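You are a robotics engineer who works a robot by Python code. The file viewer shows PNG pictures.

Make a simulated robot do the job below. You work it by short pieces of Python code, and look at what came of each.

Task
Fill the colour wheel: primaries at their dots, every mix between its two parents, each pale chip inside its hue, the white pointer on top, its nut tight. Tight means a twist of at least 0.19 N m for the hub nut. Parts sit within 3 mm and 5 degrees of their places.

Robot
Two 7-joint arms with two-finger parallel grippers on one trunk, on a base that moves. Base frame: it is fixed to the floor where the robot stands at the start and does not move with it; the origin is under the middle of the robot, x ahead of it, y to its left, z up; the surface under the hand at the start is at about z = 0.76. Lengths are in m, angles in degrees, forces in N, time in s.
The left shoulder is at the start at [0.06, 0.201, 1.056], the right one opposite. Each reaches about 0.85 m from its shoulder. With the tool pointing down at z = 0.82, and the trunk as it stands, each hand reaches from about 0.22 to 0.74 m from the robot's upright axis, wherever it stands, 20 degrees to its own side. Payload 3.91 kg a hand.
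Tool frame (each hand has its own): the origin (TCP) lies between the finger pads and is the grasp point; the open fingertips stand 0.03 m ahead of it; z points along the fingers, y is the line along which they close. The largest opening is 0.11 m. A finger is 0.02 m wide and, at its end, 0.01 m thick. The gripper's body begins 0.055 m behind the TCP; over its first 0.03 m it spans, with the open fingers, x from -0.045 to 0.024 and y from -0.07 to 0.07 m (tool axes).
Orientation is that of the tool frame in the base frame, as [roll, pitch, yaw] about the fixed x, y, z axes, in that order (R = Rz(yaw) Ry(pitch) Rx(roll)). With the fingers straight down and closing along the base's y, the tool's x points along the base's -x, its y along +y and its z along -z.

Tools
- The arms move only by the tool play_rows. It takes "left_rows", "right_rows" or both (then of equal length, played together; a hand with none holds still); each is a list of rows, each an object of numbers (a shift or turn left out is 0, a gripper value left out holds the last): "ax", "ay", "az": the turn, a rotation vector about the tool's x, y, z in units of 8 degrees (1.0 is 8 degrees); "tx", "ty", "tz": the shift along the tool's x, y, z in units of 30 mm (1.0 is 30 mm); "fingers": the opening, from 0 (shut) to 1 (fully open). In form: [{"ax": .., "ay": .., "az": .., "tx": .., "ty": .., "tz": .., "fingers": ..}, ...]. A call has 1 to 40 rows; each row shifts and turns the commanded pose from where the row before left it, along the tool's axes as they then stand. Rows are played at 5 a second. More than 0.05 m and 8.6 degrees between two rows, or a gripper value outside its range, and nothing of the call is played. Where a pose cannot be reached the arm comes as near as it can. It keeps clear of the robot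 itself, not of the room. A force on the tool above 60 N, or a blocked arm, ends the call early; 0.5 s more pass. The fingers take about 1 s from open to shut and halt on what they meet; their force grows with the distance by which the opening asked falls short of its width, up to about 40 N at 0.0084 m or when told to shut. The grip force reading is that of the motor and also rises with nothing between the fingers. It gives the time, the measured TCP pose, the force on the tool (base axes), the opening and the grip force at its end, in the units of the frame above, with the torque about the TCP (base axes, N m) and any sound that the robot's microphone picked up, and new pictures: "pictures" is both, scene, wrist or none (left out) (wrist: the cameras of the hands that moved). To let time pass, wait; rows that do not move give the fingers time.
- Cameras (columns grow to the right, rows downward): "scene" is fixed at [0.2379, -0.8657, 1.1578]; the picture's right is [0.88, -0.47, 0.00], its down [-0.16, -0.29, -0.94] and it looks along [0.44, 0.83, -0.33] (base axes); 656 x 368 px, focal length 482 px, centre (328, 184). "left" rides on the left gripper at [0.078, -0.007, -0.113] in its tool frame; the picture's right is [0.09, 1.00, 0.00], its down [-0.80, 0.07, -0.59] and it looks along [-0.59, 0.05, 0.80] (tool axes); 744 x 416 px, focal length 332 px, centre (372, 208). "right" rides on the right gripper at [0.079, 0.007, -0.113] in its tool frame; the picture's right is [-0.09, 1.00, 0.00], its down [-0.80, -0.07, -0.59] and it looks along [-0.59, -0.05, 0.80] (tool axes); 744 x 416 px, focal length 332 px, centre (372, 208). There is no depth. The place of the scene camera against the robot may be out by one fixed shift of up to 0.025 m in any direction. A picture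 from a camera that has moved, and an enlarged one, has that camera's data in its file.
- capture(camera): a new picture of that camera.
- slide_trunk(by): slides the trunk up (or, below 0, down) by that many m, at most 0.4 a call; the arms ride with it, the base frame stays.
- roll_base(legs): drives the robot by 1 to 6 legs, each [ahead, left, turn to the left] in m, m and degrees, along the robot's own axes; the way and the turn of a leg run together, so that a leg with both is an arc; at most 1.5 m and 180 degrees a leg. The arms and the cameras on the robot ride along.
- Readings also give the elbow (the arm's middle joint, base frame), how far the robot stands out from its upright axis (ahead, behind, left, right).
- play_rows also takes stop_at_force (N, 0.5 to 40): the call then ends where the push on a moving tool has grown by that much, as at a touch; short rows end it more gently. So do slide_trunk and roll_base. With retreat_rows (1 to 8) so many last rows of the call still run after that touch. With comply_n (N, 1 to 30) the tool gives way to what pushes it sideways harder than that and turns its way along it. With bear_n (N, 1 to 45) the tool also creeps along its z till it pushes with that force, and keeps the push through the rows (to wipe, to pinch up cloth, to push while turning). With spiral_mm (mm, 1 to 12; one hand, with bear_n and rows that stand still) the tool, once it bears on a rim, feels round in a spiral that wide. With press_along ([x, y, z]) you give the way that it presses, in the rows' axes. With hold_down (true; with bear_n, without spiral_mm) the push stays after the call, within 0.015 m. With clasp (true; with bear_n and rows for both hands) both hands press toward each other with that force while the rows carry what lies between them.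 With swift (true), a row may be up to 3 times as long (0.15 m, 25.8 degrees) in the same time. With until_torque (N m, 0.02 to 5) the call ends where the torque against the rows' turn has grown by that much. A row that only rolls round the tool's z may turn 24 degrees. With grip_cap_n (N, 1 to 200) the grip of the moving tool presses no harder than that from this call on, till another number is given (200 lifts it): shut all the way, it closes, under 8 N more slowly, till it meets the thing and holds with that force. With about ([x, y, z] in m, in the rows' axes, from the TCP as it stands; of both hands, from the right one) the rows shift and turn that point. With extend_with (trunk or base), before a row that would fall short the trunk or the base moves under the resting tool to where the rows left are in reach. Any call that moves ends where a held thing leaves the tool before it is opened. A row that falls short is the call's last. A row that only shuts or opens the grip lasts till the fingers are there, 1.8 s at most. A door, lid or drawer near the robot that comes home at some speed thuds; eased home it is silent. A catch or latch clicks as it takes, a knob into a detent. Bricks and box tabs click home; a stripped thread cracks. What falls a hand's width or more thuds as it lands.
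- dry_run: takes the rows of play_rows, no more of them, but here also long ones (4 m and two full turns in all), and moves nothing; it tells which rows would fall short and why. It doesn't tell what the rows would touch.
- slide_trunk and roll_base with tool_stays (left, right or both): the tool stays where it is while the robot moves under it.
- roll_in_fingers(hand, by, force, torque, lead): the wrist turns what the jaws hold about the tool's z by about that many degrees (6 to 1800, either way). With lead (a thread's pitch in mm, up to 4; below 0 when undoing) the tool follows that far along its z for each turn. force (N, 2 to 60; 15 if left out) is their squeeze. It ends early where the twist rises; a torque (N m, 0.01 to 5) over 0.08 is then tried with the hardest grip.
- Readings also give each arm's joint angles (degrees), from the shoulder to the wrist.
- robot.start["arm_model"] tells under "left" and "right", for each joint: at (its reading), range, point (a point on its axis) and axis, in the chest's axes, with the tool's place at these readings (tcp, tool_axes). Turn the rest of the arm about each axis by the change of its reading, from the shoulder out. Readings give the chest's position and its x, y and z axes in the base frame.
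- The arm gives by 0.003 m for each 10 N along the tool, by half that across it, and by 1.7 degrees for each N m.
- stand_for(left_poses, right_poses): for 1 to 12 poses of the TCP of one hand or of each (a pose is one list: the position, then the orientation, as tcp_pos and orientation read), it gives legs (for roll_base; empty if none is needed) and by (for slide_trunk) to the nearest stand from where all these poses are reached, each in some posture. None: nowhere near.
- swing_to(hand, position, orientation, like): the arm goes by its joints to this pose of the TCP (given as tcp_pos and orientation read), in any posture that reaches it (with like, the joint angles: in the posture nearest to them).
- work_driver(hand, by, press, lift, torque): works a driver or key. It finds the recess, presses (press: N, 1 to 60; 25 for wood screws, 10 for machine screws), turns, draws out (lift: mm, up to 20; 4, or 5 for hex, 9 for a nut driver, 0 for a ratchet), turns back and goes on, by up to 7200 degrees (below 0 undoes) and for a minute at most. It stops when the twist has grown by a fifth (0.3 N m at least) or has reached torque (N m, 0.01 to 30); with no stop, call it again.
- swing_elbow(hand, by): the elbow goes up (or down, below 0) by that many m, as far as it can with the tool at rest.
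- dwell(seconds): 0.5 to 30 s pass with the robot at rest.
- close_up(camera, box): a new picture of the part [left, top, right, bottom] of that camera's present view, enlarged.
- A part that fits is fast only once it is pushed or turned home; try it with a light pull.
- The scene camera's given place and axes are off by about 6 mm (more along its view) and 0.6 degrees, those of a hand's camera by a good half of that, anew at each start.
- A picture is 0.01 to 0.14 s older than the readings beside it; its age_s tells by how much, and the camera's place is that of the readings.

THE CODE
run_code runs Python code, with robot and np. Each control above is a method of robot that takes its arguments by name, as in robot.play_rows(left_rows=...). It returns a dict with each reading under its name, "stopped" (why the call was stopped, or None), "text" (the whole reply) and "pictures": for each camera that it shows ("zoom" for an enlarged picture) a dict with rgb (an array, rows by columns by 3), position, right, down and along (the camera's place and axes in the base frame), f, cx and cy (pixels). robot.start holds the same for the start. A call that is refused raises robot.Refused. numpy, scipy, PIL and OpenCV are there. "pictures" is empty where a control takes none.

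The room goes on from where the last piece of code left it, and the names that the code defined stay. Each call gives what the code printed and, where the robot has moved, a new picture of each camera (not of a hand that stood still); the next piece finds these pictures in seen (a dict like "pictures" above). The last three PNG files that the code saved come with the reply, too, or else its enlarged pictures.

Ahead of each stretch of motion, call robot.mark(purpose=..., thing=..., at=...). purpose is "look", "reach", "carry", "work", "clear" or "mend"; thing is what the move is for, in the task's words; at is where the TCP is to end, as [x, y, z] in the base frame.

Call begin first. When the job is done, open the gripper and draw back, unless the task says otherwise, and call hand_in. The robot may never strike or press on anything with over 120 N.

Request:
begin()

```text
The code runs in /workdir/runs/start0.
clock: 0.0
left_tcp_pos: [0.4298, 0.116, 1.0535]
left_orientation: [-180.0, 0.0, -180.0]
left_contact_force: [-1.2, -0.8, 0.4]
left_moment: [0.0, -0.01, 0.01]
left_gripper_width: 0.1102
left_grip_force: 0.0
left_joint angles: [-25.8, 21.8, -4.6, 97.3, -18.1, 69.4, 29.0]
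left_elbow: [0.1717, 0.2554, 1.3685]
right_tcp_pos: [0.3886, -0.2194, 1.0638]
right_orientation: [-179.9, -0.1, -180.0]
right_contact_force: [-0.3, -0.5, 0.9]
right_moment: [-0.01, 0.01, -0.03]
right_gripper_width: 0.11
right_grip_force: 0.1
right_joint angles: [-7.5, 7.9, 2.6, 106.3, -21.3, 70.7, 18.1]
right_elbow: [0.1069, -0.313, 1.3748]
trunk travel left (down, up): [-0.5, 0.09]
robot x, y, heading: [0.0007, 0.0017, -0.3]
stands out: [0.481, 0.287, 0.325, 0.379]
chest position: [0.0002, -0.0003, 1.0557]
chest axes: [[1.0, 0.0, -0.0015], [0.0, 1.0, 0.0003], [0.0015, -0.0003, 1.0]]
at 0 s; pictures: scene, right, left
```

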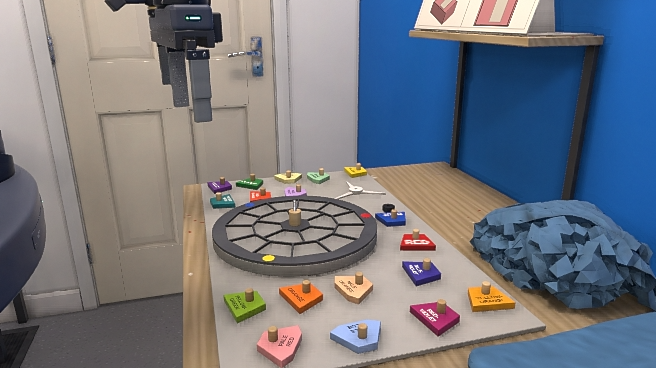

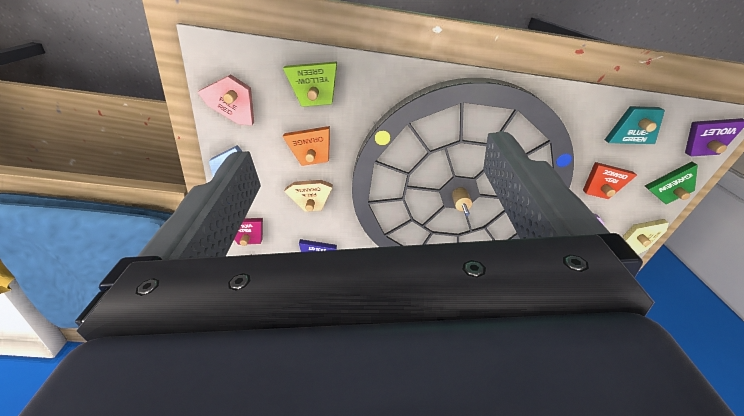

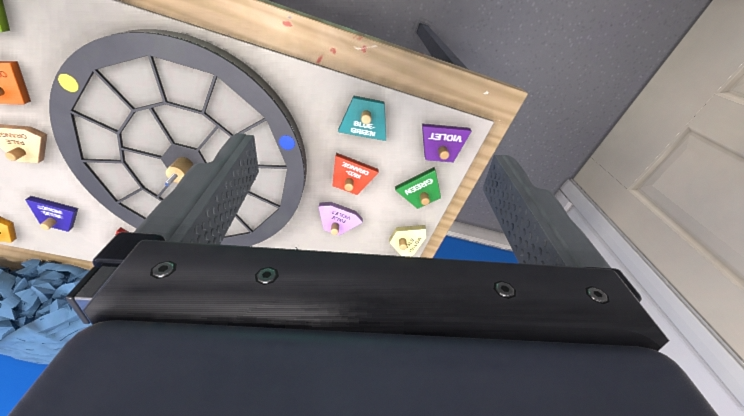

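```python
import numpy as np, cv2
from PIL import Image
print(robot.start.keys())
print({k:v for k,v in robot.start.items() if k not in('pictures','text')})
for k,p in robot.start['pictures'].items():
    print(k,{a:b for a,b in p.items() if a!='rgb'})
z=robot.close_up(camera='scene',box=[190,150,410,275]); print(z['text']); Image.fromarray(z['pictures']['zoom']['rgb']).save('a1.png'); Z1=z['pictures']['zoom']
print({a:b for a,b in Z1.items() if a!='rgb'}, Z1['rgb'].shape)
z=robot.close_up(camera='scene',box=[200,240,430,368]); Image.fromarray(z['pictures']['zoom']['rgb']).save('a2.png'); Z2=z['pictures']['zoom']
z=robot.close_up(camera='scene',box=[340,200,560,345]); Image.fromarray(z['pictures']['zoom']['rgb']).save('a3.png'); Z3=z['pictures']['zoom']
```

```text
dict_keys(['stopped', 'text', 'clock', 'left_tcp_pos', 'left_orientation', 'left_contact_force', 'left_moment', 'left_gripper_width', 'left_grip_force', 'left_joint angles', 'left_elbow', 'right_tcp_pos', 'right_orientation', 'right_contact_force', 'right_moment', 'right_gripper_width', 'right_grip_force', 'right_joint angles', 'right_elbow', 'trunk travel left (down, up)', 'robot x, y, heading', 'stands out', 'chest position', 'chest axes', 'pictures', 'arm_model'])
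{'stopped': None, 'clock': 0.0, 'left_tcp_pos': [0.4298, 0.116, 1.0535], 'left_orientation': [-180.0, 0.0, -180.0], 'left_contact_force': [-1.2, -0.8, 0.4], 'left_moment': [0.0, -0.01, 0.01], 'left_gripper_width': 0.1102, 'left_grip_force': 0.0, 'left_joint angles': [-25.8, 21.8, -4.6, 97.3, -18.1, 69.4, 29.0], 'left_elbow': [0.1717, 0.2554, 1.3685], 'right_tcp_pos': [0.3886, -0.2194, 1.0638], 'right_orientation': [-179.9, -0.1, -180.0], 'right_contact_force': [-0.3, -0.5, 0.9], 'right_moment': [-0.01, 0.01, -0.03], 'right_gripper_width': 0.11, 'right_grip_force': 0.1, 'right_joint angles': [-7.5, 7.9, 2.6, 106.3, -21.3, 70.7, 18.1], 'right_elbow': [0.1069, -0.313, 1.3748], 'trunk travel left (down, up)': [-0.5, 0.09], 'robot x, y, heading': [0.0007, 0.0017, -0.3], 'stands out': [0.481, 0.287, 0.325, 0.379], 'chest position': [0.0002, -0.0003, 1.0557], 'chest axes': [[1.0, 0.0, -0.0015], [0.0, 1.0, 0.0003], [0.0015, -0.0003, 1.0]], 'arm_model': {'left': {'at': [-25.77, 21.85, -4.6, 97.3, -18.09, 69.36, 29.0], 'range': [[-129.0, 129.0], [-84.0, 118.0], [-147.0, 147.0], [2.0, 152.0], [-164.0, 164.0], [-115.0, 115.0], [-172.0, 172.0]], 'point': [[0.0586, 0.1465, -0.1509], [0.0584, 0.2017, 0.0003], [0.0922, 0.2186, 0.0943], [0.1712, 0.258, 0.3139], [0.253, 0.2126, 0.2789], [0.4267, 0.1161, 0.2047], [0.4269, 0.116, 0.1347]], 'axis': [[-0.0014, 0.3432, 0.9393], [0.4352, 0.8459, -0.3084], [-0.3338, -0.1665, -0.9278], [0.3667, 0.8838, -0.2905], [-0.819, 0.4548, 0.3499], [0.4856, 0.8742, 0.0003], [-0.0026, 0.001, 1.0]], 'slides': [False, False, False, False, False, False, False], 'tcp': [0.4273, 0.1159, -0.0003], 'tool_axes': [[-1.0, 0.0008, -0.0026], [0.0008, 1.0, -0.001], [0.0026, -0.001, -1.0]]}, 'right': {'at': [-7.46, 7.92, 2.64, 106.33, -21.34, 70.7, 18.08], 'range': [[-129.0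, 129.0], [-84.0, 118.0], [-147.0, 147.0], [2.0, 152.0], [-164.0, 164.0], [-115.0, 115.0], [-172.0, 172.0]], 'point': [[0.0586, -0.146, -0.1508], [0.0584, -0.2011, 0.0004], [0.0721, -0.2338, 0.0954], [0.1041, -0.3102, 0.317], [0.1937, -0.2809, 0.2842], [0.3842, -0.2188, 0.2145], [0.3844, -0.2188, 0.1445]], 'axis': [[0.0014, 0.3427, -0.9395], [-0.1303, 0.9315, 0.3396], [0.1351, -0.3226, 0.9369], [-0.1755, 0.9228, 0.3431], [0.8979, 0.2929, -0.3287], [-0.3104, 0.9506, -0.0007], [0.002, -0.0001, -1.0]], 'slides': [False, False, False, False, False, False, False], 'tcp': [0.3846, -0.2188, 0.0095], 'tool_axes': [[-1.0, 0.0, -0.002], [0.0, 1.0, -0.0001], [0.002, -0.0001, -1.0]]}}}
scene {'position': array([ 0.2379, -0.8657,  1.1578]), 'right': array([ 0.8819, -0.4714,  0.    ]), 'down': array([-0.1573, -0.2942, -0.9427]), 'along': array([ 0.4444,  0.8314, -0.3337]), 'f': 481.7, 'cx': 328.0, 'cy': 184.0, 'age_s': 0.08}
right {'position': array([ 0.308 , -0.213 ,  1.1771]), 'right': array([0.0856, 0.9963, 0.0014]), 'down': array([ 0.8008, -0.0696,  0.5949]), 'along': array([ 0.5929, -0.0499, -0.8038]), 'f': 331.8, 'cx': 372.0, 'cy': 208.0, 'age_s': 0.029}
left {'position': array([0.3518, 0.109 , 1.1682]), 'right': array([-8.860e-02,  9.961e-01, -5.000e-04]), 'down': array([0.8006, 0.0715, 0.5949]), 'along': array([ 0.5926,  0.0523, -0.8038]), 'f': 331.8, 'cx': 372.0, 'cy': 208.0, 'age_s': 0.02}
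2.94 times; it has an f, cx and cy of its own
{'position': array([ 0.2379, -0.8657,  1.1578]), 'right': array([ 0.8819, -0.4714,  0.    ]), 'down': array([-0.1573, -0.2942, -0.9427]), 'along': array([ 0.4444,  0.8314, -0.3337]), 'f': 1418.3, 'cx': 410.4, 'cy': 100.1, 'age_s': 0.08} (368, 656, 3)
at 0 s; pictures: a1.png, a2.png, a3.png
```

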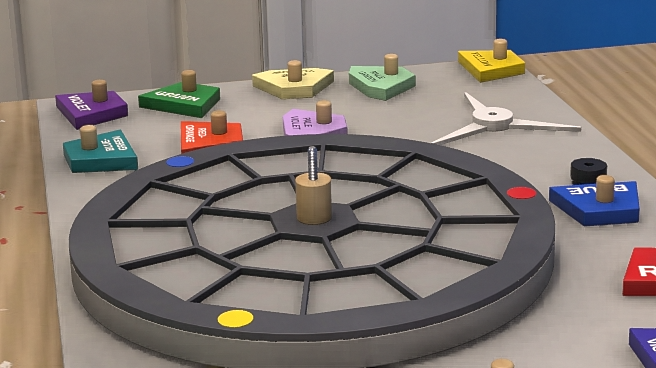

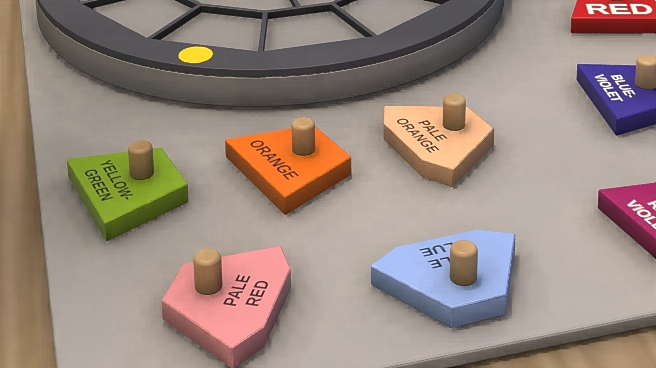

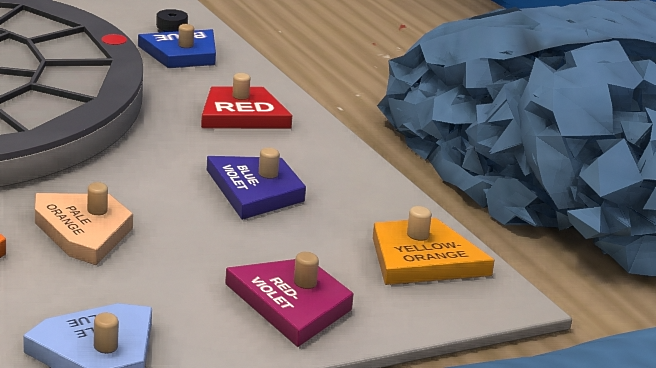

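```python
z=robot.close_up(camera='scene',box=[400,0,600,70]); Image.fromarray(z['pictures']['zoom']['rgb']).save('a1.png')
z=robot.close_up(camera='right',box=[330,60,630,260]); Image.fromarray(z['pictures']['zoom']['rgb']).save('a2.png'); ZR1=z['pictures']['zoom']
z=robot.close_up(camera='left',box=[30,20,330,260]); Image.fromarray(z['pictures']['zoom']['rgb']).save('a3.png'); ZL1=z['pictures']['zoom']
```

```text
at 0 s; pictures: a1.png, a2.png, a3.png
```

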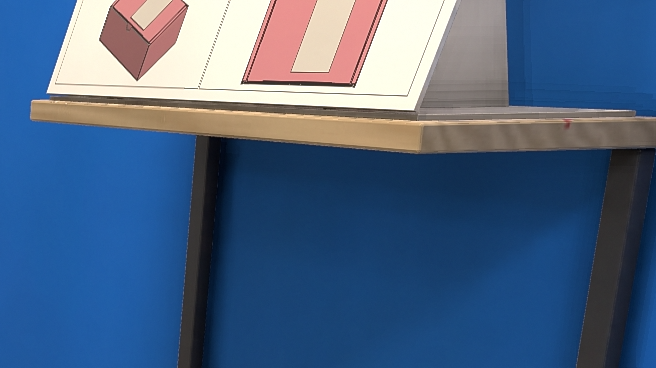

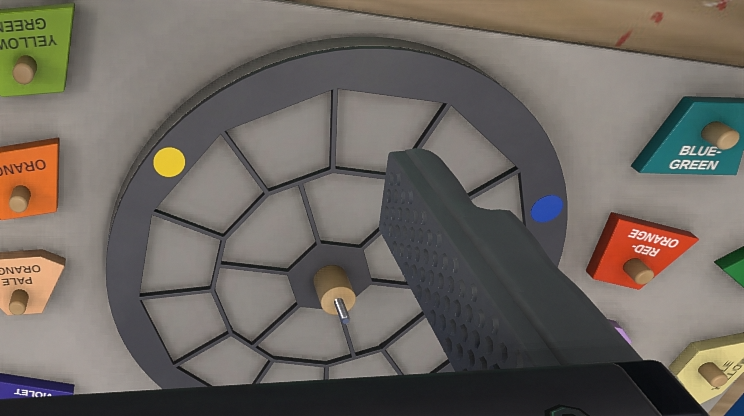

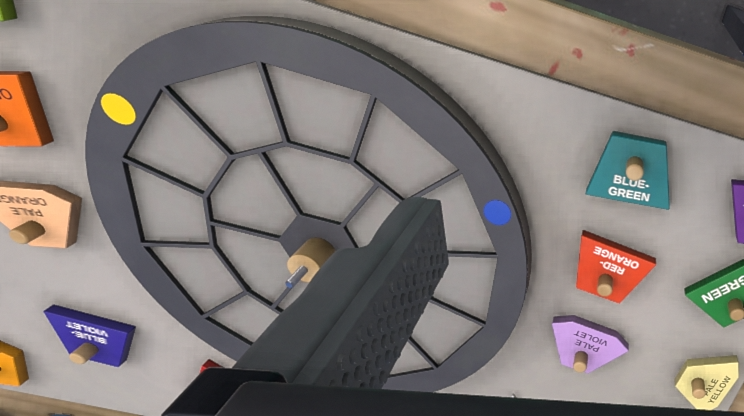

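```python
from scipy.spatial.transform import Rotation as Rot
from scipy.optimize import least_squares
S0=robot.start['pictures']
def ray(c,u,v):
    d=c['along']+c['right']*(u-c['cx'])/c['f']+c['down']*(v-c['cy'])/c['f']
    return d/np.linalg.norm(d)
def hit(c,u,v,z):
    d=ray(c,u,v); t=(z-c['position'][2])/d[2]; return c['position']+t*d
def proj(c,P):
    P=np.asarray(P,float); d=P-c['position']
    w=d@c['along']
    return np.stack([c['cx']+c['f']*(d@c['right'])/w, c['cy']+c['f']*(d@c['down'])/w],-1)
def tri(obs):
    A=np.zeros((3,3));b=np.zeros(3)
    for c,u,v in obs:
        d=ray(c,u,v);M=np.eye(3)-np.outer(d,d);A+=M;b+=M@c['position']
    P=np.linalg.solve(A,b)
    return P,[np.round(proj(c,P)-[u,v],1) for c,u,v in obs]
def ortho(c,z,x0,x1,y0,y1,res=0.0005):
    # picture up = +x, picture right = -y
    xs=np.arange(x1,x0,-res); ys=np.arange(y1,y0,-res)
    X,Y=np.meshgrid(xs,ys,indexing='ij')
    uv=proj(c,np.stack([X,Y,np.full_like(X,z)],-1)).astype(np.float32)
    return cv2.remap(c['rgb'],uv[...,0]-0.5,uv[...,1]-0.5,cv2.INTER_CUBIC)
def save(n,a): Image.fromarray(a).save(n)
for n,o in dict(yellow=[(S0['right'],382.5,137.5),(S0['left'],68.5,83),(S0['scene'],269,258.5)],
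  blue=[(S0['right'],564.5,160.5),(S0['left'],287.5,143),(S0['scene'],250,205)],
  bgknob=[(S0['right'],651,126),(S0['left'],366,118.5),(S0['scene'],218.5,194)],
  roknob=[(S0['right'],602,192),(S0['left'],348.5,188),(S0['scene'],262.5,189)],
  poknob=[(S0['right'],309,206.5),(S0['left'],10,157),(S0['scene'],358.5,274)],
  ).items():
    print(n,tri(o[:2]),tri(o))
```

```text
yellow (array([ 0.48619523, -0.21466722,  0.79180886]), [array([-0.1,  1.5]), array([-0. , -1.7])]) (array([ 0.48392179, -0.21466959,  0.78997925]), [array([-0.2, -0.8]), array([ 0.3, -4.3]), array([ 3. , -1.9])])
blue (array([0.53849129, 0.02096399, 0.79120991]), [array([-0.1,  0.8]), array([ 0.1, -0.8])]) (array([0.53588668, 0.02129963, 0.7892172 ]), [array([-0.1, -1.7]), array([ 0.6, -3.4]), array([ 2.6, -1.8])])
bgknob (array([0.49907873, 0.11496637, 0.79042801]), [array([-0.2,  0.8]), array([ 0.1, -0.7])]) (array([0.49673056, 0.11552158, 0.78832274]), [array([-0.1, -1.8]), array([ 0.8, -3.3]), array([ 2.4, -1.4])])
roknob (array([0.60679196, 0.09865771, 0.77564321]), [array([-0.1,  1.4]), array([ 0.2, -1.4])]) (array([0.59427361, 0.09580479, 0.78773419]), [array([ 5.5, -1. ]), array([-2. , -4.5]), array([ 3.6, -0.6])])
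poknob (array([ 0.585699  , -0.3277889 ,  0.79212662]), [array([-0. ,  2.4]), array([ 0.4, -2.7])]) (array([ 0.58263644, -0.32650706,  0.79204978]), [array([0.4, 0.6]), array([ 0.2, -4.9]), array([ 2.7, -2.2])])
at 0 s; pictures: none, as the robot has not moved
```

```python
o=[ortho(S0[k],0.785,0.40,0.85,-0.56,0.30,0.001) for k in('scene','right','left')]
save('a1.png',o[0]);save('a2.png',o[1]);save('a3.png',o[2])
```

```text
at 0 s; pictures: a1.png, a2.png, a3.png
```

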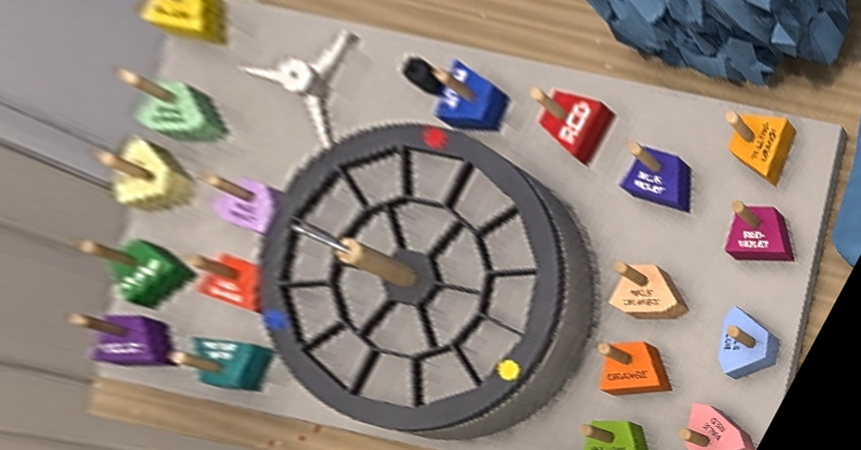

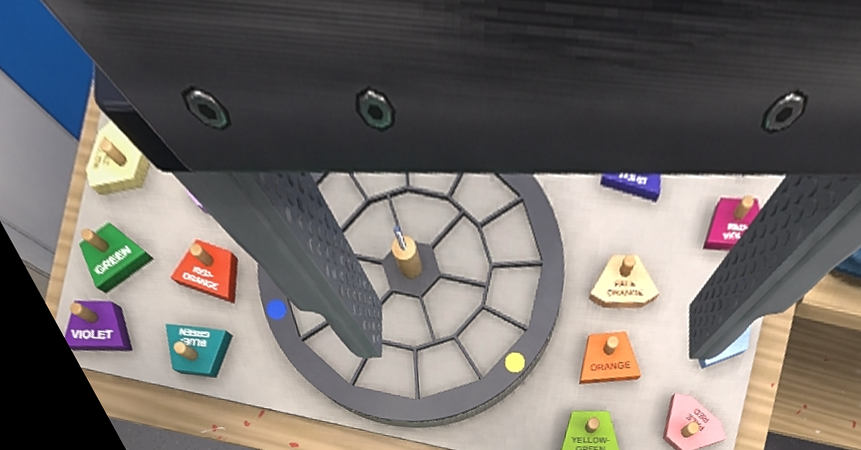

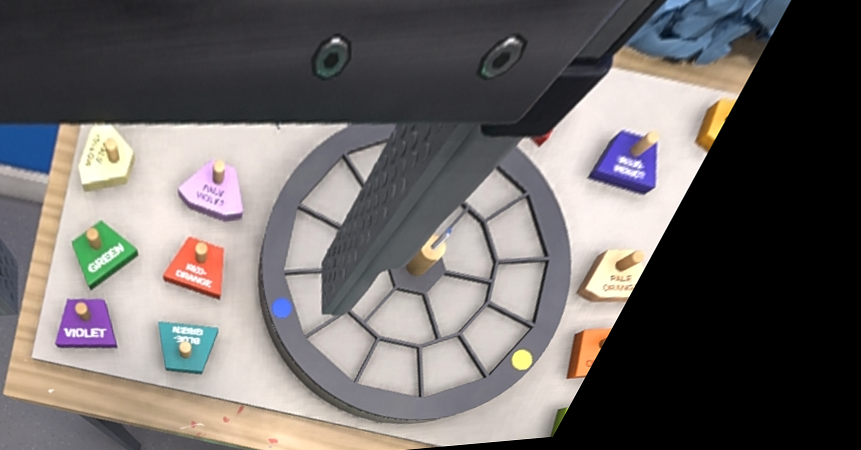

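```python
def gam(a,g=0.55): return (255*(a/255.)**g).astype(np.uint8)
z=robot.close_up(camera='scene',box=[0,140,400,368]); save('a1.png',gam(z['pictures']['zoom']['rgb']))
save('a2.png',gam(S0['right']['rgb']));save('a3.png',gam(S0['left']['rgb']))
for u,v in[(1,53),(45,47),(530,22),(600,38)]:
    print(u,v,hit(S0['right'],u,v,0).round(3),hit(S0['right'],u,v,0.3).round(3))
for u,v in[(420,27),(455,63)]:
    print(u,v,hit(S0['left'],u,v,0).round(3),hit(S0['left'],u,v,0.3).round(3))
for u,v in[(143,0),(185,190),(178,25),(330,0),(744,80)]:
    print(u,v,hit(S0['right'],u,v,0.76).round(3))
for u,v in[(527,93),(270,0),(493,121)]:
    print(u,v,hit(S0['left'],u,v,0.76).round(3))
for u,v in[(38,326),(0,329),(20,368)]:
    print(u,v,hit(S0['scene'],u,v,0.).round(3),hit(S0['scene'],u,v,0.3).round(3))
```

```text
1 53 [ 0.442 -1.442  0.   ] [ 0.408 -1.129  0.3  ]
45 47 [ 0.437 -1.287  0.   ] [ 0.404 -1.013  0.3  ]
530 22 [0.499 0.267 0.   ] [0.451 0.145 0.3  ]
600 38 [0.565 0.499 0.   ] [0.499 0.318 0.3  ]
420 27 [0.5   0.272 0.   ] [0.462 0.23  0.3  ]
455 63 [0.594 0.406 0.   ] [0.532 0.33  0.3  ]
143 0 [ 0.319 -0.459  0.76 ]
185 190 [ 0.558 -0.516  0.76 ]
178 25 [ 0.345 -0.432  0.76 ]
330 0 [ 0.336 -0.26   0.76 ]
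744 80 [0.462 0.229 0.76 ]
527 93 [0.462 0.308 0.76 ]
270 0 [0.393 0.005 0.76 ]
493 121 [0.501 0.278 0.76 ]
38 326 [-0.014  1.081  0.   ] [0.051 0.577 0.3  ]
0 329 [-0.144  1.129  0.   ] [-0.045  0.612  0.3  ]
20 368 [-0.062  0.837  0.   ] [0.016 0.396 0.3  ]
at 0 s; pictures: a1.png, a2.png, a3.png
```

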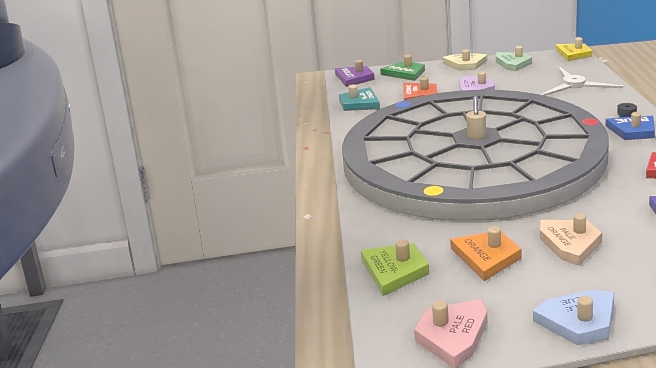

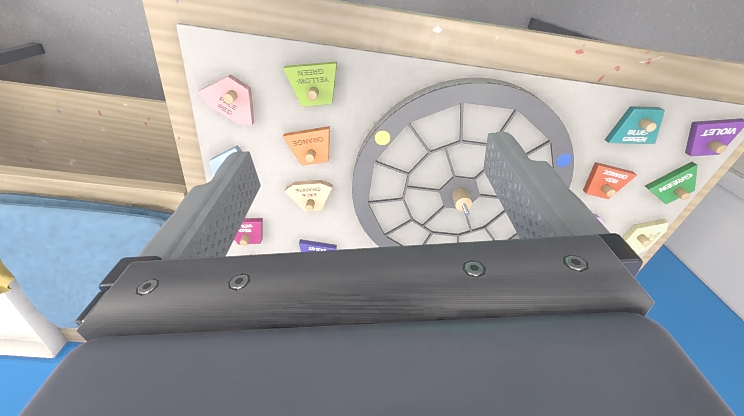

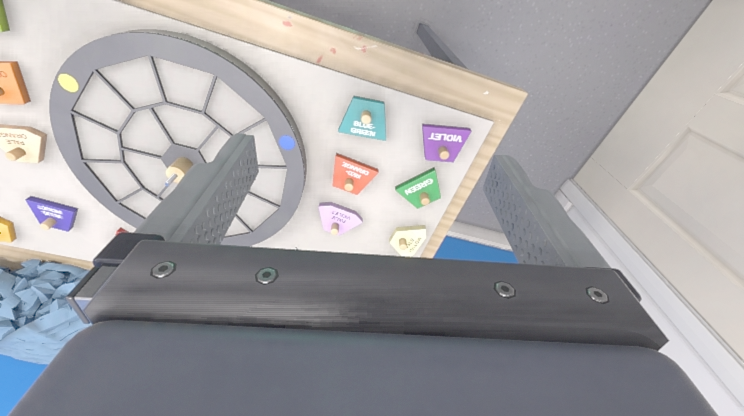

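```python
import time, pickle
SZ={'scene':(656,368),'left':(744,416),'right':(744,416)}
F0={'scene':481.7,'left':331.8,'right':331.8}
def hires(cam,box,k):
    W,H=SZ[cam]; l,t,r,b=box
    tw,th=W/k,H/k
    nx=max(1,int(np.ceil((r-l)/(tw-3)))); ny=max(1,int(np.ceil((b-t)/(th-3))))
    ow,oh=int((r-l)*k),int((b-t)*k)
    acc=np.zeros((oh,ow,3),np.float32); wt=np.zeros((oh,ow),np.float32)
    f=F0[cam]*k; cx=(W/2-l)*k; cy=(H/2-t)*k
    U,V=np.meshgrid(np.arange(ow)+.5,np.arange(oh)+.5)
    xs=np.linspace(l,r-tw,nx) if nx>1 else [(l+r-tw)/2]
    ys=np.linspace(t,b-th,ny) if ny>1 else [(t+b-th)/2]
    for x in xs:
        for y in ys:
            x=min(max(x,0),W-tw);y=min(max(y,0),H-th)
            z=robot.close_up(camera=cam,box=[float(x),float(y),float(x+tw),float(y+th)])['pictures']['zoom']
            mu=((U-cx)/f*z['f']+z['cx']-.5).astype(np.float32); mv=((V-cy)/f*z['f']+z['cy']-.5).astype(np.float32)
            im=cv2.remap(z['rgb'].astype(np.float32),mu,mv,cv2.INTER_LINEAR,borderMode=cv2.BORDER_REPLICATE)
            w=np.clip(np.minimum(np.minimum(mu+1,W-mu),np.minimum(mv+1,H-mv)),0,20).astype(np.float32)
            acc+=im*w[...,None]; wt+=w
    rgb=(acc/np.maximum(wt,1e-6)[...,None]).clip(0,255).astype(np.uint8)
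    return dict(rgb=rgb,position=z['position'],right=z['right'],down=z['down'],along=z['along'],f=f,cx=cx,cy=cy,cam=cam)
t=time.time()
HS=hires('scene',[190,150,530,368],5); print(time.time()-t)
HR=hires('right',[180,50,744,260],4); HL=hires('left',[0,20,490,270],4); print(time.time()-t)
save('a1.png',HS['rgb']);save('a2.png',HR['rgb']);save('a3.png',HL['rgb'])
print(HS['rgb'].shape,HR['rgb'].shape,HL['rgb'].shape)
```

```text
9.498425960540771
25.01219081878662
(1090, 1700, 3) (840, 2256, 3) (1000, 1960, 3)
at 0 s; pictures: a1.png, a3.png
```

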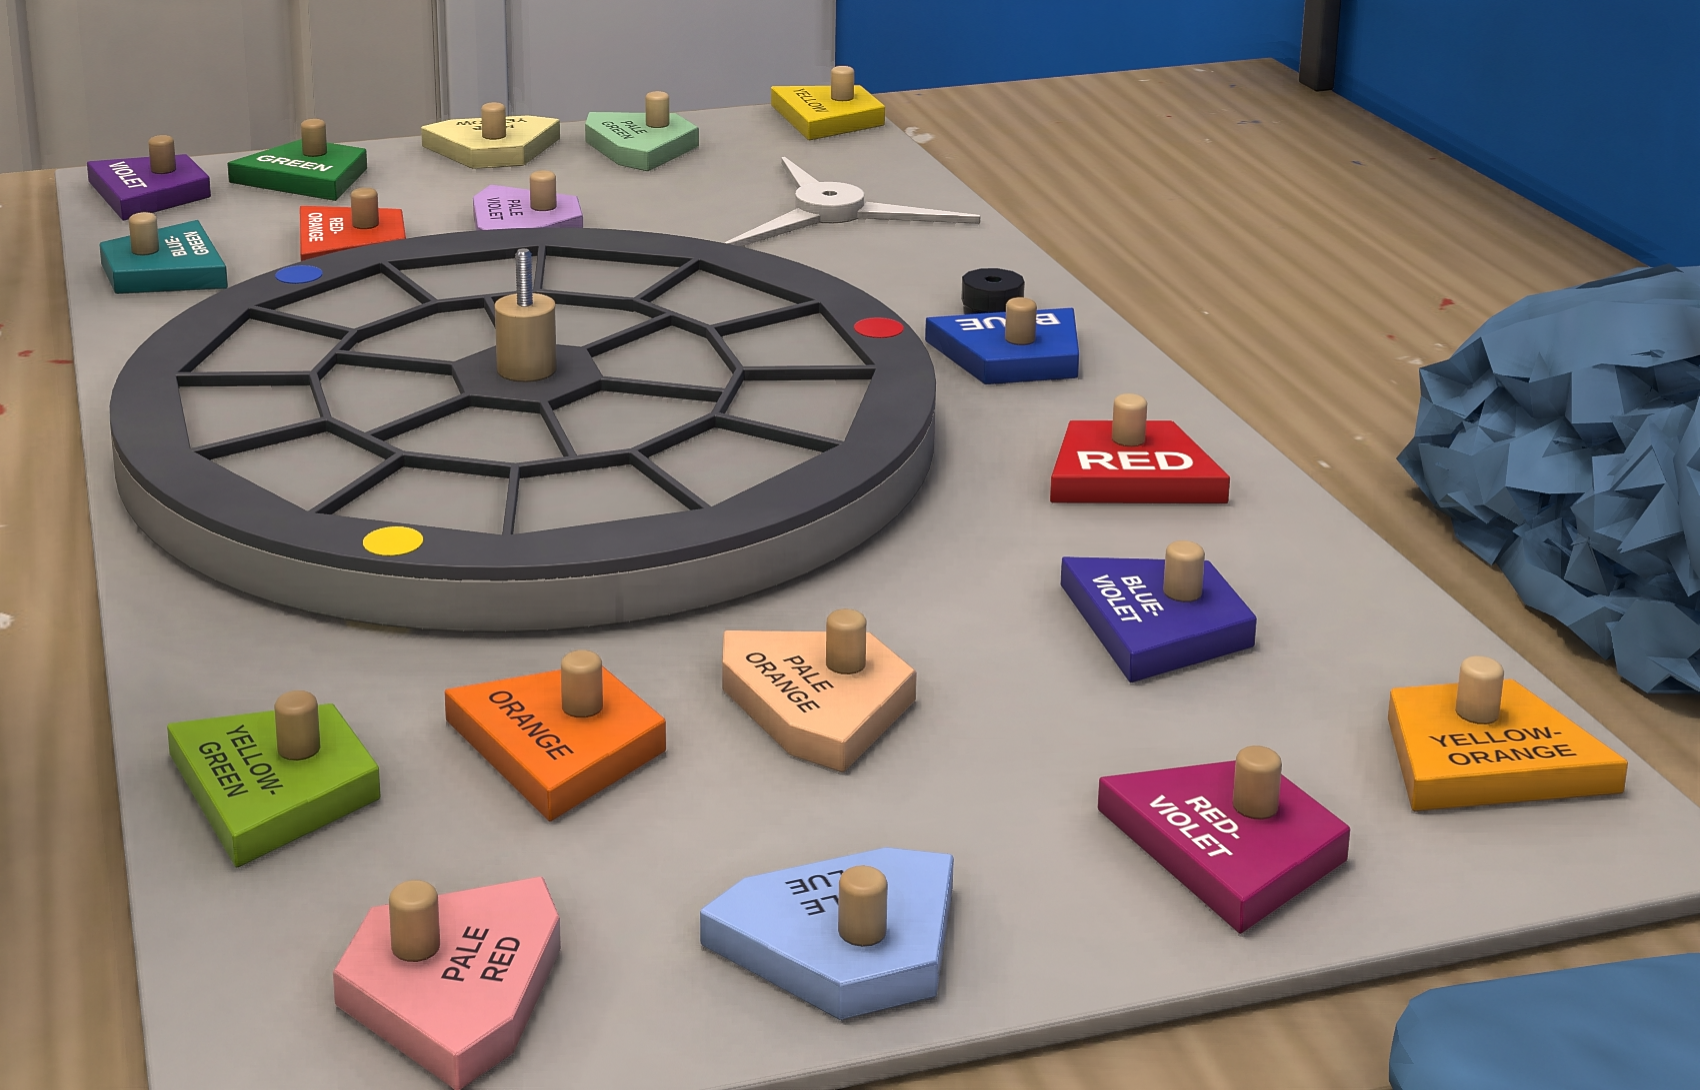

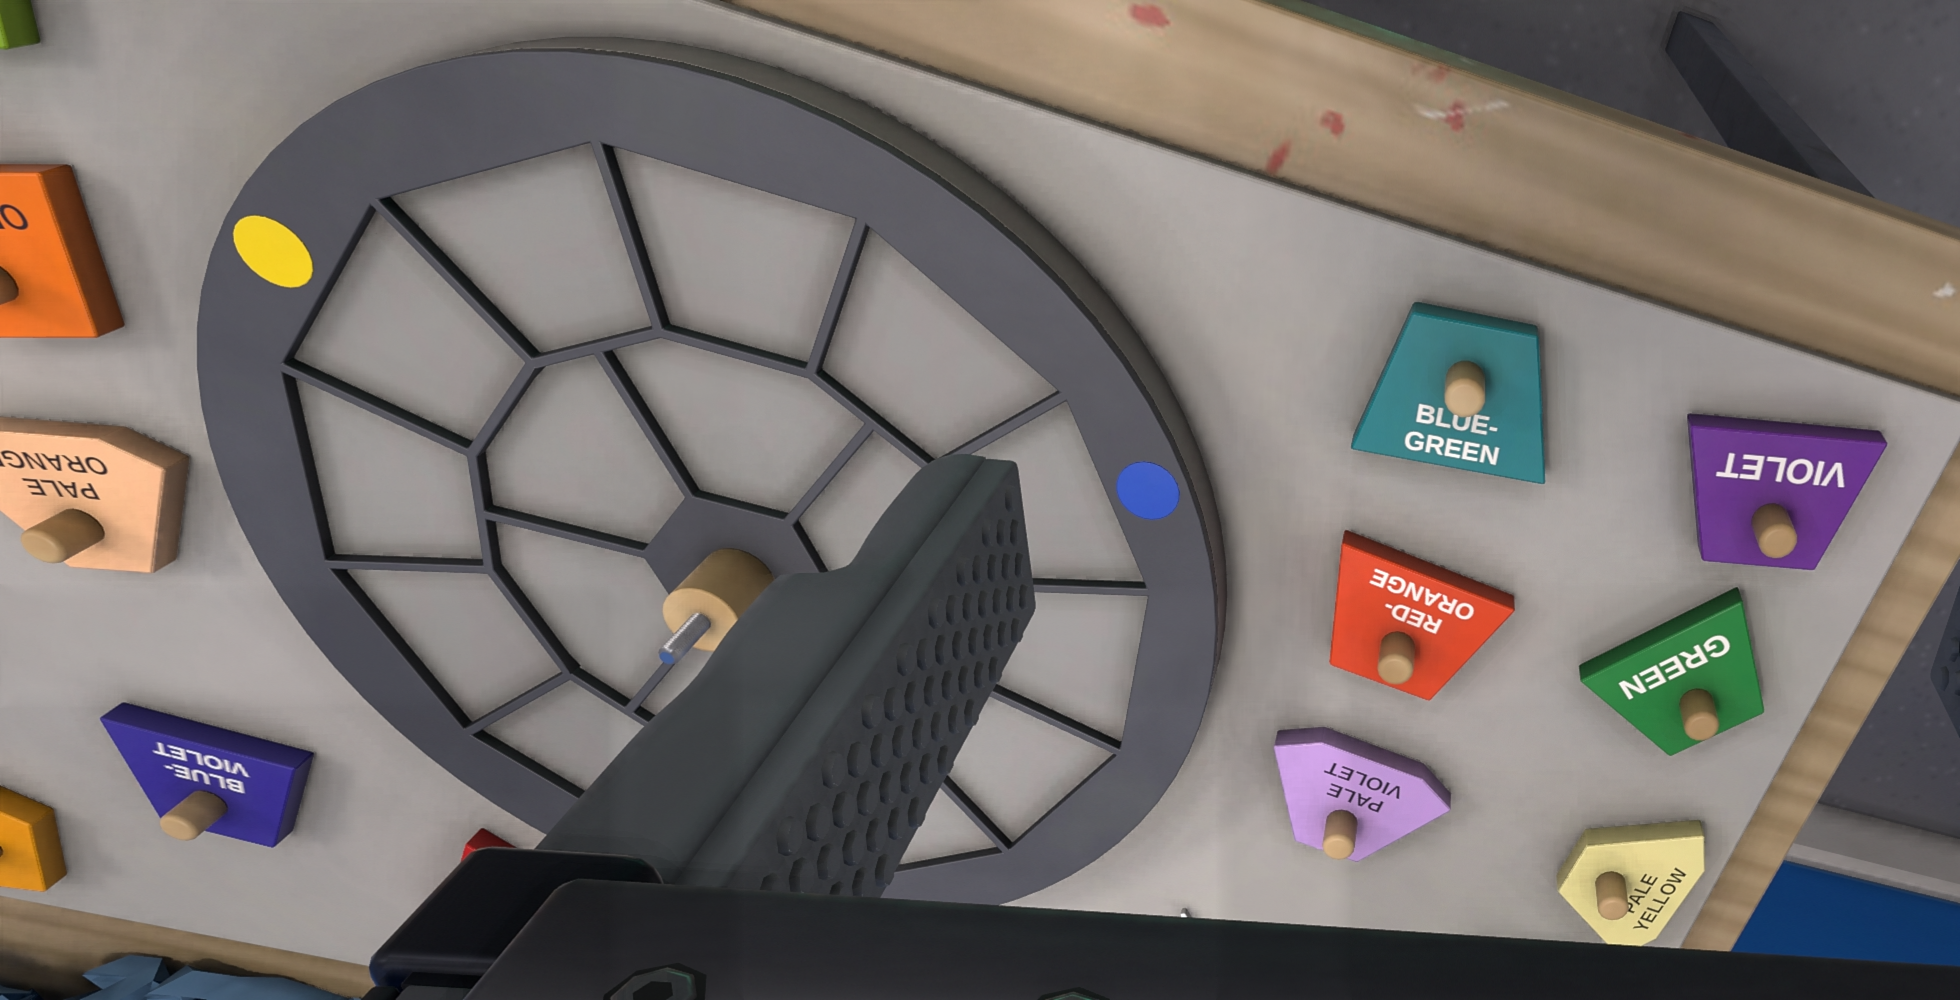

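```python
save('a1.png',HR['rgb'][:,:1700]); save('a2.png',HR['rgb'][:,1500:])
```

```text
at 0 s; pictures: a1.png, a2.png
```

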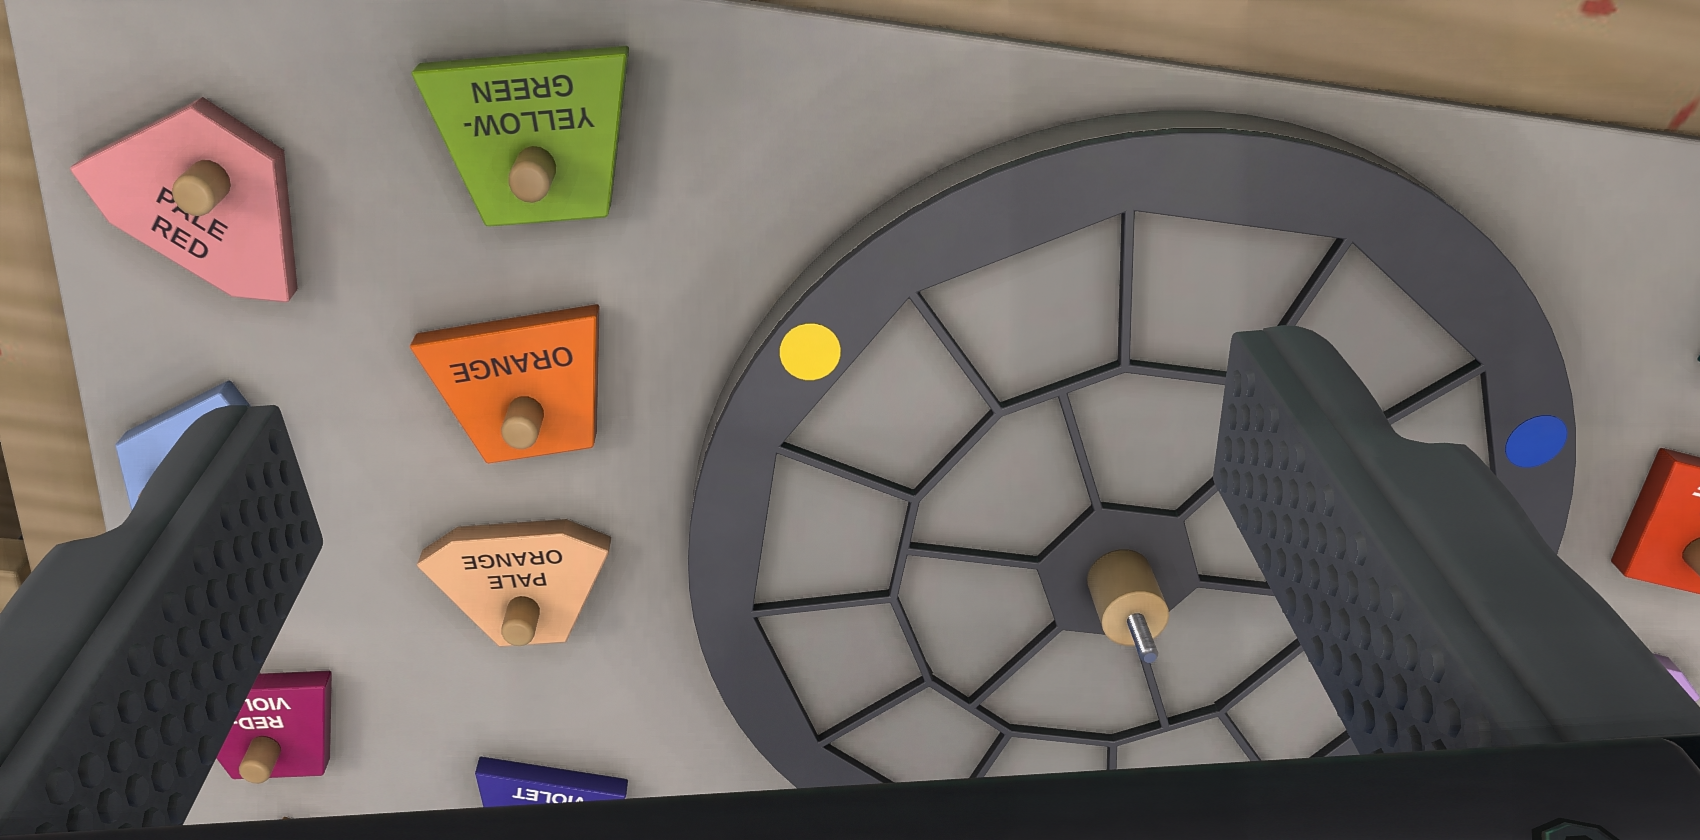

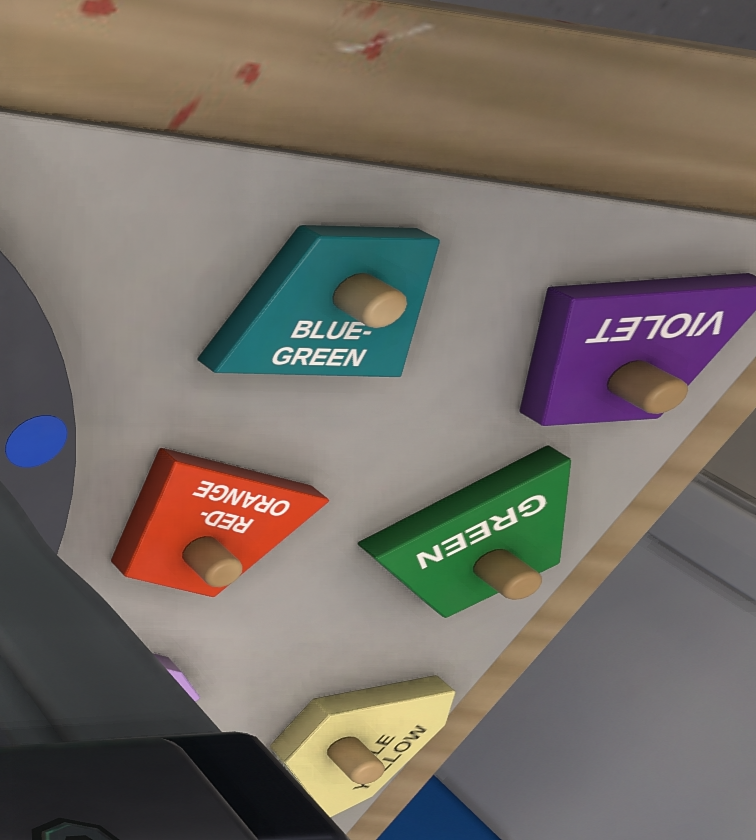

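```python
for k,h in(('scene',HS),('right',HR),('left',HL)):
    print(k,h['position']-S0[k]['position'],h['along']-S0[k]['along'])
def corr(c,p):
    # p: shift (camera axes) and small turn (camera axes)
    M=np.stack([c['right'],c['down'],c['along']],1)
    u,s,vt=np.linalg.svd(M);M=u@vt
    M2=M@Rot.from_rotvec(p[3:6]).as_matrix()
    d=dict(c);d['position']=c['position']+M@p[:3];d['right'],d['down'],d['along']=M2.T
    return d
obs={'scene':dict(o={0:(508,535),1:(705,511),2:(838,445),3:(873,369),4:(816,301),5:(698,260),6:(542,246),7:(385,264),8:(252,309),9:(178,376),10:(197,454),11:(315,511)},
   i={0:(515,466),1:(640,452),2:(722,416),3:(742,369),4:(714,326),5:(640,299),7:(432,300),8:(349,330),9:(315,375),10:(328,421),11:(398,455)},
   d={0:(393,540.5),4:(878.5,327),8:(299,273.5)}),
 'right':dict(o={0:(778,449),1:(753,614),2:(822,745),11:(913,295),10:(1129,211),9:(1348,242),8:(1483,370)},
   i={0:(912,498),1:(894,598),2:(927,684),3:(1008,732),4:(1113,742),5:(1222,710),11:(998,412),10:(1126,370)},
   d={0:(810,351.5),8:(1536.5,441)}),
 'left':dict(o={0:(283,370),1:(327,566),2:(467,733),11:(374,203),10:(597,142),9:(862,220),8:(1064,398),7:(1146,592),6:(1118,752),5:(1006,853)},
   i={0:(472,453),1:(488,568),2:(570,674),11:(534,363),10:(660,334),9:(814,375)},
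   d={0:(273,251.5),8:(1148,490)})}
CAM0={'scene':HS,'right':HR,'left':HL}
def pol(w,r,a,z): return np.array([w[0]+r*np.cos(a),w[1]+r*np.sin(a),z])
def res(x):
    w=x[:4];Ro,Ri,Rd=x[4:7];out=[]
    for n,k in enumerate(('scene','right','left')):
        p=x[7+6*n:13+6*n];c=corr(CAM0[k],p)
        for t,r,off in(('o',Ro,15),('i',Ri,15),('d',Rd,0)):
            for j,uv in obs[k][t].items():
                out+=list((proj(c,pol(w,r,w[3]+np.radians(30*j+off),w[2]))-uv)/(1.5 if t!='d' else .7))
        out+=list(p[:3]/(0.015 if k=='scene' else 0.002))+list(p[3:]/np.radians(0.4 if k=='scene' else 0.2))
    return np.array(out)
x0=np.r_[0.58,-0.112,0.79,np.radians(-132),0.128,0.078,0.139,np.zeros(18)]
s=least_squares(res,x0,x_scale=0.01);X=s.x
print(X[:7].round(4),np.degrees(X[3]),np.sqrt(np.mean(s.fun**2)))
print((X[7:].reshape(3,6)*[1e3,1e3,1e3,57.3,57.3,57.3]).round(2))
CC={k:X[7+6*n:13+6*n].copy() for n,k in enumerate(('scene','right','left'))}
cs,cr,cl=[corr(CAM0[k],CC[k]) for k in('scene','right','left')]
for n,o in dict(stud=[(cs,523,251),(cr,1149,656),(cl,667,656)],hubtop=[(cs,525,305),(cr,1135,618),(cl,699,618)],
  po_knob=[(cs,846,618),(cr,518,629),(cl,42,543)],
  bg_knob=[(cs,143,217),(cr,1886,307),(cl,1465,397)],
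  ro_knob=[(cs,364,192),(cr,1726,571),(cl,1395,667)],
  or_knob=[(cs,581,659),(cr,520,431)],yg_knob=[(cs,296,700),(cr,530,183)],
  or_c1=[(cs,549,791),(cr,412,346)],or_c2=[(cs,446,691),(cr,597,317),(cl,50,170)],or_c3=[(cs,665,721),(cr,488,462)],or_c1b=[(cs,551,820),(cr,415,335)],
  ).items():
    P,e=tri(o);print(n,P.round(4),e)
```

```text
scene [0. 0. 0.] [0. 0. 0.]
right [0. 0. 0.] [0. 0. 0.]
left [0. 0. 0.] [0. 0. 0.]
[ 0.5812 -0.1119  0.789  -2.3092  0.1303  0.0804  0.1397] -132.30895221687985 1.2889603176045517
[[ 9.95  1.05  0.36  0.25 -0.08  0.29]
 [ 0.24  0.01 -0.69 -0.18 -0.07 -0.16]
 [-0.21 -0.16  0.56  0.1   0.11  0.19]]
stud [ 0.5807 -0.1121  0.8368] [array([-0.4,  0.6]), array([0.3, 0.3]), array([-0.3,  0.5])]
hubtop [ 0.5805 -0.1124  0.8158] [array([-0.8,  0. ]), array([-0.9, -0.3]), array([0.6, 1.2])]
po_knob [ 0.587  -0.3281  0.7901] [array([-2.5,  2.5]), array([0.2, 1.3]), array([-0.8,  1.7])]
bg_knob [0.5001 0.1159 0.7904] [array([-0.8,  1. ]), array([1. , 1.5]), array([-0.6,  0.1])]
ro_knob [0.5966 0.0999 0.7905] [array([-1.1,  0.5]), array([-0.8,  0.5]), array([0.2, 1.1])]
or_knob [ 0.5071 -0.3115  0.7907] [array([-1.4,  1. ]), array([0. , 1.5])]
yg_knob [ 0.427  -0.2927  0.7908] [array([-0.1,  0. ]), array([0. , 0.1])]
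or_c1 [ 0.4813 -0.3447  0.774 ] [array([ 0.2, -0.1]), array([-0. , -0.2])]
or_c2 [ 0.4763 -0.2822  0.773 ] [array([-0.7,  1.9]), array([ 2.1, -2. ]), array([-3. ,  3.5])]
or_c3 [ 0.5259 -0.329   0.7742] [array([ 0.1, -0.1]), array([-0. , -0.1])]
or_c1b [ 0.4813 -0.3457  0.7652] [array([ 0.3, -0.2]), array([-0. , -0.3])]
at 0 s; pictures: none, as the robot has not moved
```

```python
from scipy.ndimage import map_coordinates, gaussian_filter1d
def polyhp(hp):
    out=[]
    for (a,d),(b,e) in zip(hp[-1:]+hp[:-1],hp):
        a,b=np.radians([a,b]); out.append(np.linalg.solve([[np.cos(a),np.sin(a)],[np.cos(b),np.sin(b)]],[d,e]))
    return np.array(out)   # ccw; edge i runs from vertex i to i+1
def shp(kind,s):
    if kind=='o': return polyhp([(0,s[0]),(105,s[1]),(180,s[2]),(255,s[1])])
    return polyhp([(0,s[0]),(30,s[3]),(120,s[1]),(180,s[2]),(240,s[1]),(330,s[3])])
def R2(a): return np.array([[np.cos(a),-np.sin(a)],[np.sin(a),np.cos(a)]])
def Rz(a): return Rot.from_euler('z',a).as_matrix()
def fimg(c):
    if 'fl' not in c: c['fl']=cv2.GaussianBlur(c['rgb'].astype(np.float32),(0,0),0.8)
    return c['fl']
def find_edges(c,P,T,N,win,mode='any',thr=4):
    # P points, T tangents, N (3D) side taken as positive. returns uv, n, ok
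    uv=proj(c,P);t=proj(c,P+T*1e-4)-uv;t/=np.linalg.norm(t,axis=1)[:,None]
    n=np.stack([-t[:,1],t[:,0]],1);sg=np.sign(((proj(c,P+N*1e-4)-uv)*n).sum(1));sg[sg==0]=1;n*=sg[:,None]
    st=0.5;s=np.arange(-win-4,win+4.01,st);im=fimg(c);H,W=im.shape[:2]
    pr=0
    for a in(-2,0,2):
        q=uv[:,None]+s[None,:,None]*n[:,None]+a*t[:,None]-.5
        pr=pr+cv2.remap(im,q[...,0].astype(np.float32),q[...,1].astype(np.float32),cv2.INTER_LINEAR)/3
    g3=gaussian_filter1d(pr,1.5,axis=1,order=1)/st
    g={'any':np.linalg.norm(g3,axis=2),'up':g3.sum(2)/1.73,'down':-g3.sum(2)/1.73}[mode]
    gg=g*np.exp(-.5*(s/(win*1.0))**2); gg[:,np.abs(s)>win]=-1
    k=gg.argmax(1);ii=np.arange(len(k))
    for _ in range(3):
        k=np.clip(k,2,len(s)-3);k=k+(g[ii,k+1]>g[ii,k]).astype(int)-(g[ii,k-1]>g[ii,k]).astype(int)
    k=np.clip(k,1,len(s)-2)
    a,b,d=g[ii,k-1],g[ii,k],g[ii,k+1];off=np.clip(.5*(a-d)/(a-2*b+d-1e-9),-1,1)
    ss=s[k]+off*st
    ok=(b>thr)&(np.abs(ss)<win)&(uv[:,0]>win+5)&(uv[:,0]<W-win-5)&(uv[:,1]>win+5)&(uv[:,1]<H-win-5)&(((P-c['position'])@c['along'])>0.02)
    q=uv+ss[:,None]*n
    if c.get('mask') is not None:
        ok&=c['mask'][np.clip(q[:,1],0,H-1).astype(int),np.clip(q[:,0],0,W-1).astype(int)]==0
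    return q,n,ok
def wheel_pts(w,ws,campos,ns=5,pockets=None):
    # ws: Ao,Ai,h,Bo,Bi,depth
    Ao,Ai,h,Bo,Bi,dp=ws;P=[];T=[];N=[]
    f=(np.arange(ns)+1)/(ns+1)
    po=shp('o',[Ao,-h,-Ai]);pp=shp('p',[Bo,-h,-Bi,Bo])
    for kind,k in pockets or ALLP:
        V=(po if kind=='o' else pp)@R2(w[3]+np.radians(30*k)).T+w[:2]
        A=V;B=np.roll(V,-1,0);t=B-A;t/=np.linalg.norm(t,axis=1)[:,None];nin=np.stack([-t[:,1],t[:,0]],1)
        face=((campos[:2]-A)*nin).sum(1)>0
        p=A[:,None]+f[None,:,None]*(B-A)[:,None]
        z=np.repeat(np.where(face,w[2]-dp,w[2]),ns)
        P.append(np.c_[p.reshape(-1,2),z]);T.append(np.c_[np.repeat(t,ns,0),0*z]);N.append(np.c_[np.repeat(nin,ns,0),0*z])
    return np.vstack(P),np.vstack(T),np.vstack(N)
ALLP=[('o',k) for k in range(12)]+[('p',k) for k in range(0,12,2)]
def pmask(c,polys):
    m=np.zeros(c['rgb'].shape[:2],np.uint8)
    for p in polys: cv2.fillPoly(m,[np.array(p,np.int32)],1)
    c['mask']=cv2.dilate(m,np.ones((15,15),np.uint8))
pmask(HR,[[(1232,332),(1310,325),(1400,435),(1470,445),(1720,700),(1830,820),(2256,840),(0,840),(0,620),(200,410),(278,404),(324,545),(180,825),(1350,755),(1213,480)],[(1085,550),(1160,550),(1170,670),(1100,670)]])
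pmask(HL,[[(930,458),(1018,460),(1036,608),(885,900),(1960,960),(1960,1000),(370,1000),(370,960),(475,848),(540,845),(780,575),(850,565)],[(655,660),(665,590),(720,545),(775,570),(700,670)]])
pmask(HS,[[(495,380),(495,295),(515,248),(532,248),(556,295),(556,380)]])
WH=X[:4].copy();WS=np.array([0.1255,0.0787,0.001,0.0767,0.025,0.0045])
def draw(c,pts,col=(255,0,0),im=None,r=2):
    im=c['rgb'].copy() if im is None else im
    for u,v in pts: cv2.circle(im,(int(round((u-.5)*16)),int(round((v-.5)*16))),r*16,col,-1,cv2.LINE_AA,4)
    return im
ks=('scene','right','left')
x=np.r_[WH,WS,np.concatenate([CC[k] for k in ks])]
for win in(8,5,3):
    M=[]
    for n,k in enumerate(ks):
        fimg(CAM0[k]);c=corr(CAM0[k],x[10+6*n:16+6*n]);P,T,N=wheel_pts(x[:4],x[4:10],CAM0[k]['position'])
        M.append(find_edges(c,P,T,N,win,'up',6))
    def res(x):
        out=[]
        for n,k in enumerate(ks):
            p=x[10+6*n:16+6*n];c=corr(CAM0[k],p);P,T,N=wheel_pts(x[:4],x[4:10],CAM0[k]['position']);q,nn,ok=M[n]
            out+=[(((proj(c,P)-q)*nn).sum(1))[ok],p[:3]/(0.015 if k=='scene' else 0.002),p[3:]/np.radians(0.4 if k=='scene' else 0.2)]
        return np.concatenate(out)
    s=least_squares(res,x,x_scale=0.01,loss='soft_l1',f_scale=0.7);x=s.x
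    print(win,x[:10].round(5),np.degrees(x[3]),np.median(np.abs(s.fun)),[m[2].sum() for m in M])
print((x[10:].reshape(3,6)*[1e3,1e3,1e3,57.3,57.3,57.3]).round(2))
WH=x[:4].copy();WS=x[4:10].copy();CC={k:x[10+6*n:16+6*n].copy() for n,k in enumerate(ks)}
c=corr(HR,CC['right']);P,T,N=wheel_pts(WH,WS,HR['position'])
save('a1.png',draw(c,proj(c,P))[100:840,650:1620])
c=corr(HS,CC['scene']);P,T,N=wheel_pts(WH,WS,HS['position'])
save('a2.png',draw(c,proj(c,P))[200:650,100:950])
```

```text
8 [ 5.78900e-01 -1.12110e-01  7.89950e-01 -2.30928e+00  1.25970e-01
  7.83400e-02  1.46000e-03  7.56400e-02  2.60200e-02  4.39000e-03] -132.31220574726902 0.2172642975602785 [np.int64(373), np.int64(280), np.int64(274)]
5 [ 5.78620e-01 -1.11980e-01  7.90090e-01 -2.30962e+00  1.25900e-01
  7.83100e-02  1.48000e-03  7.53700e-02  2.60200e-02  4.37000e-03] -132.33171993006982 0.1348739523655887 [np.int64(363), np.int64(279), np.int64(273)]
3 [ 5.78600e-01 -1.11970e-01  7.90090e-01 -2.30964e+00  1.25910e-01
  7.83000e-02  1.47000e-03  7.53700e-02  2.60100e-02  4.41000e-03] -132.33281278258684 0.1310839866207456 [np.int64(355), np.int64(278), np.int64(273)]
[[ 7.6   2.65  4.1   0.36 -0.09  0.29]
 [ 0.02  0.9  -0.87  0.15 -0.02 -0.14]
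 [ 0.03 -1.    0.69  0.23 -0.02  0.17]]
at 0 s; pictures: a1.png, a2.png
```

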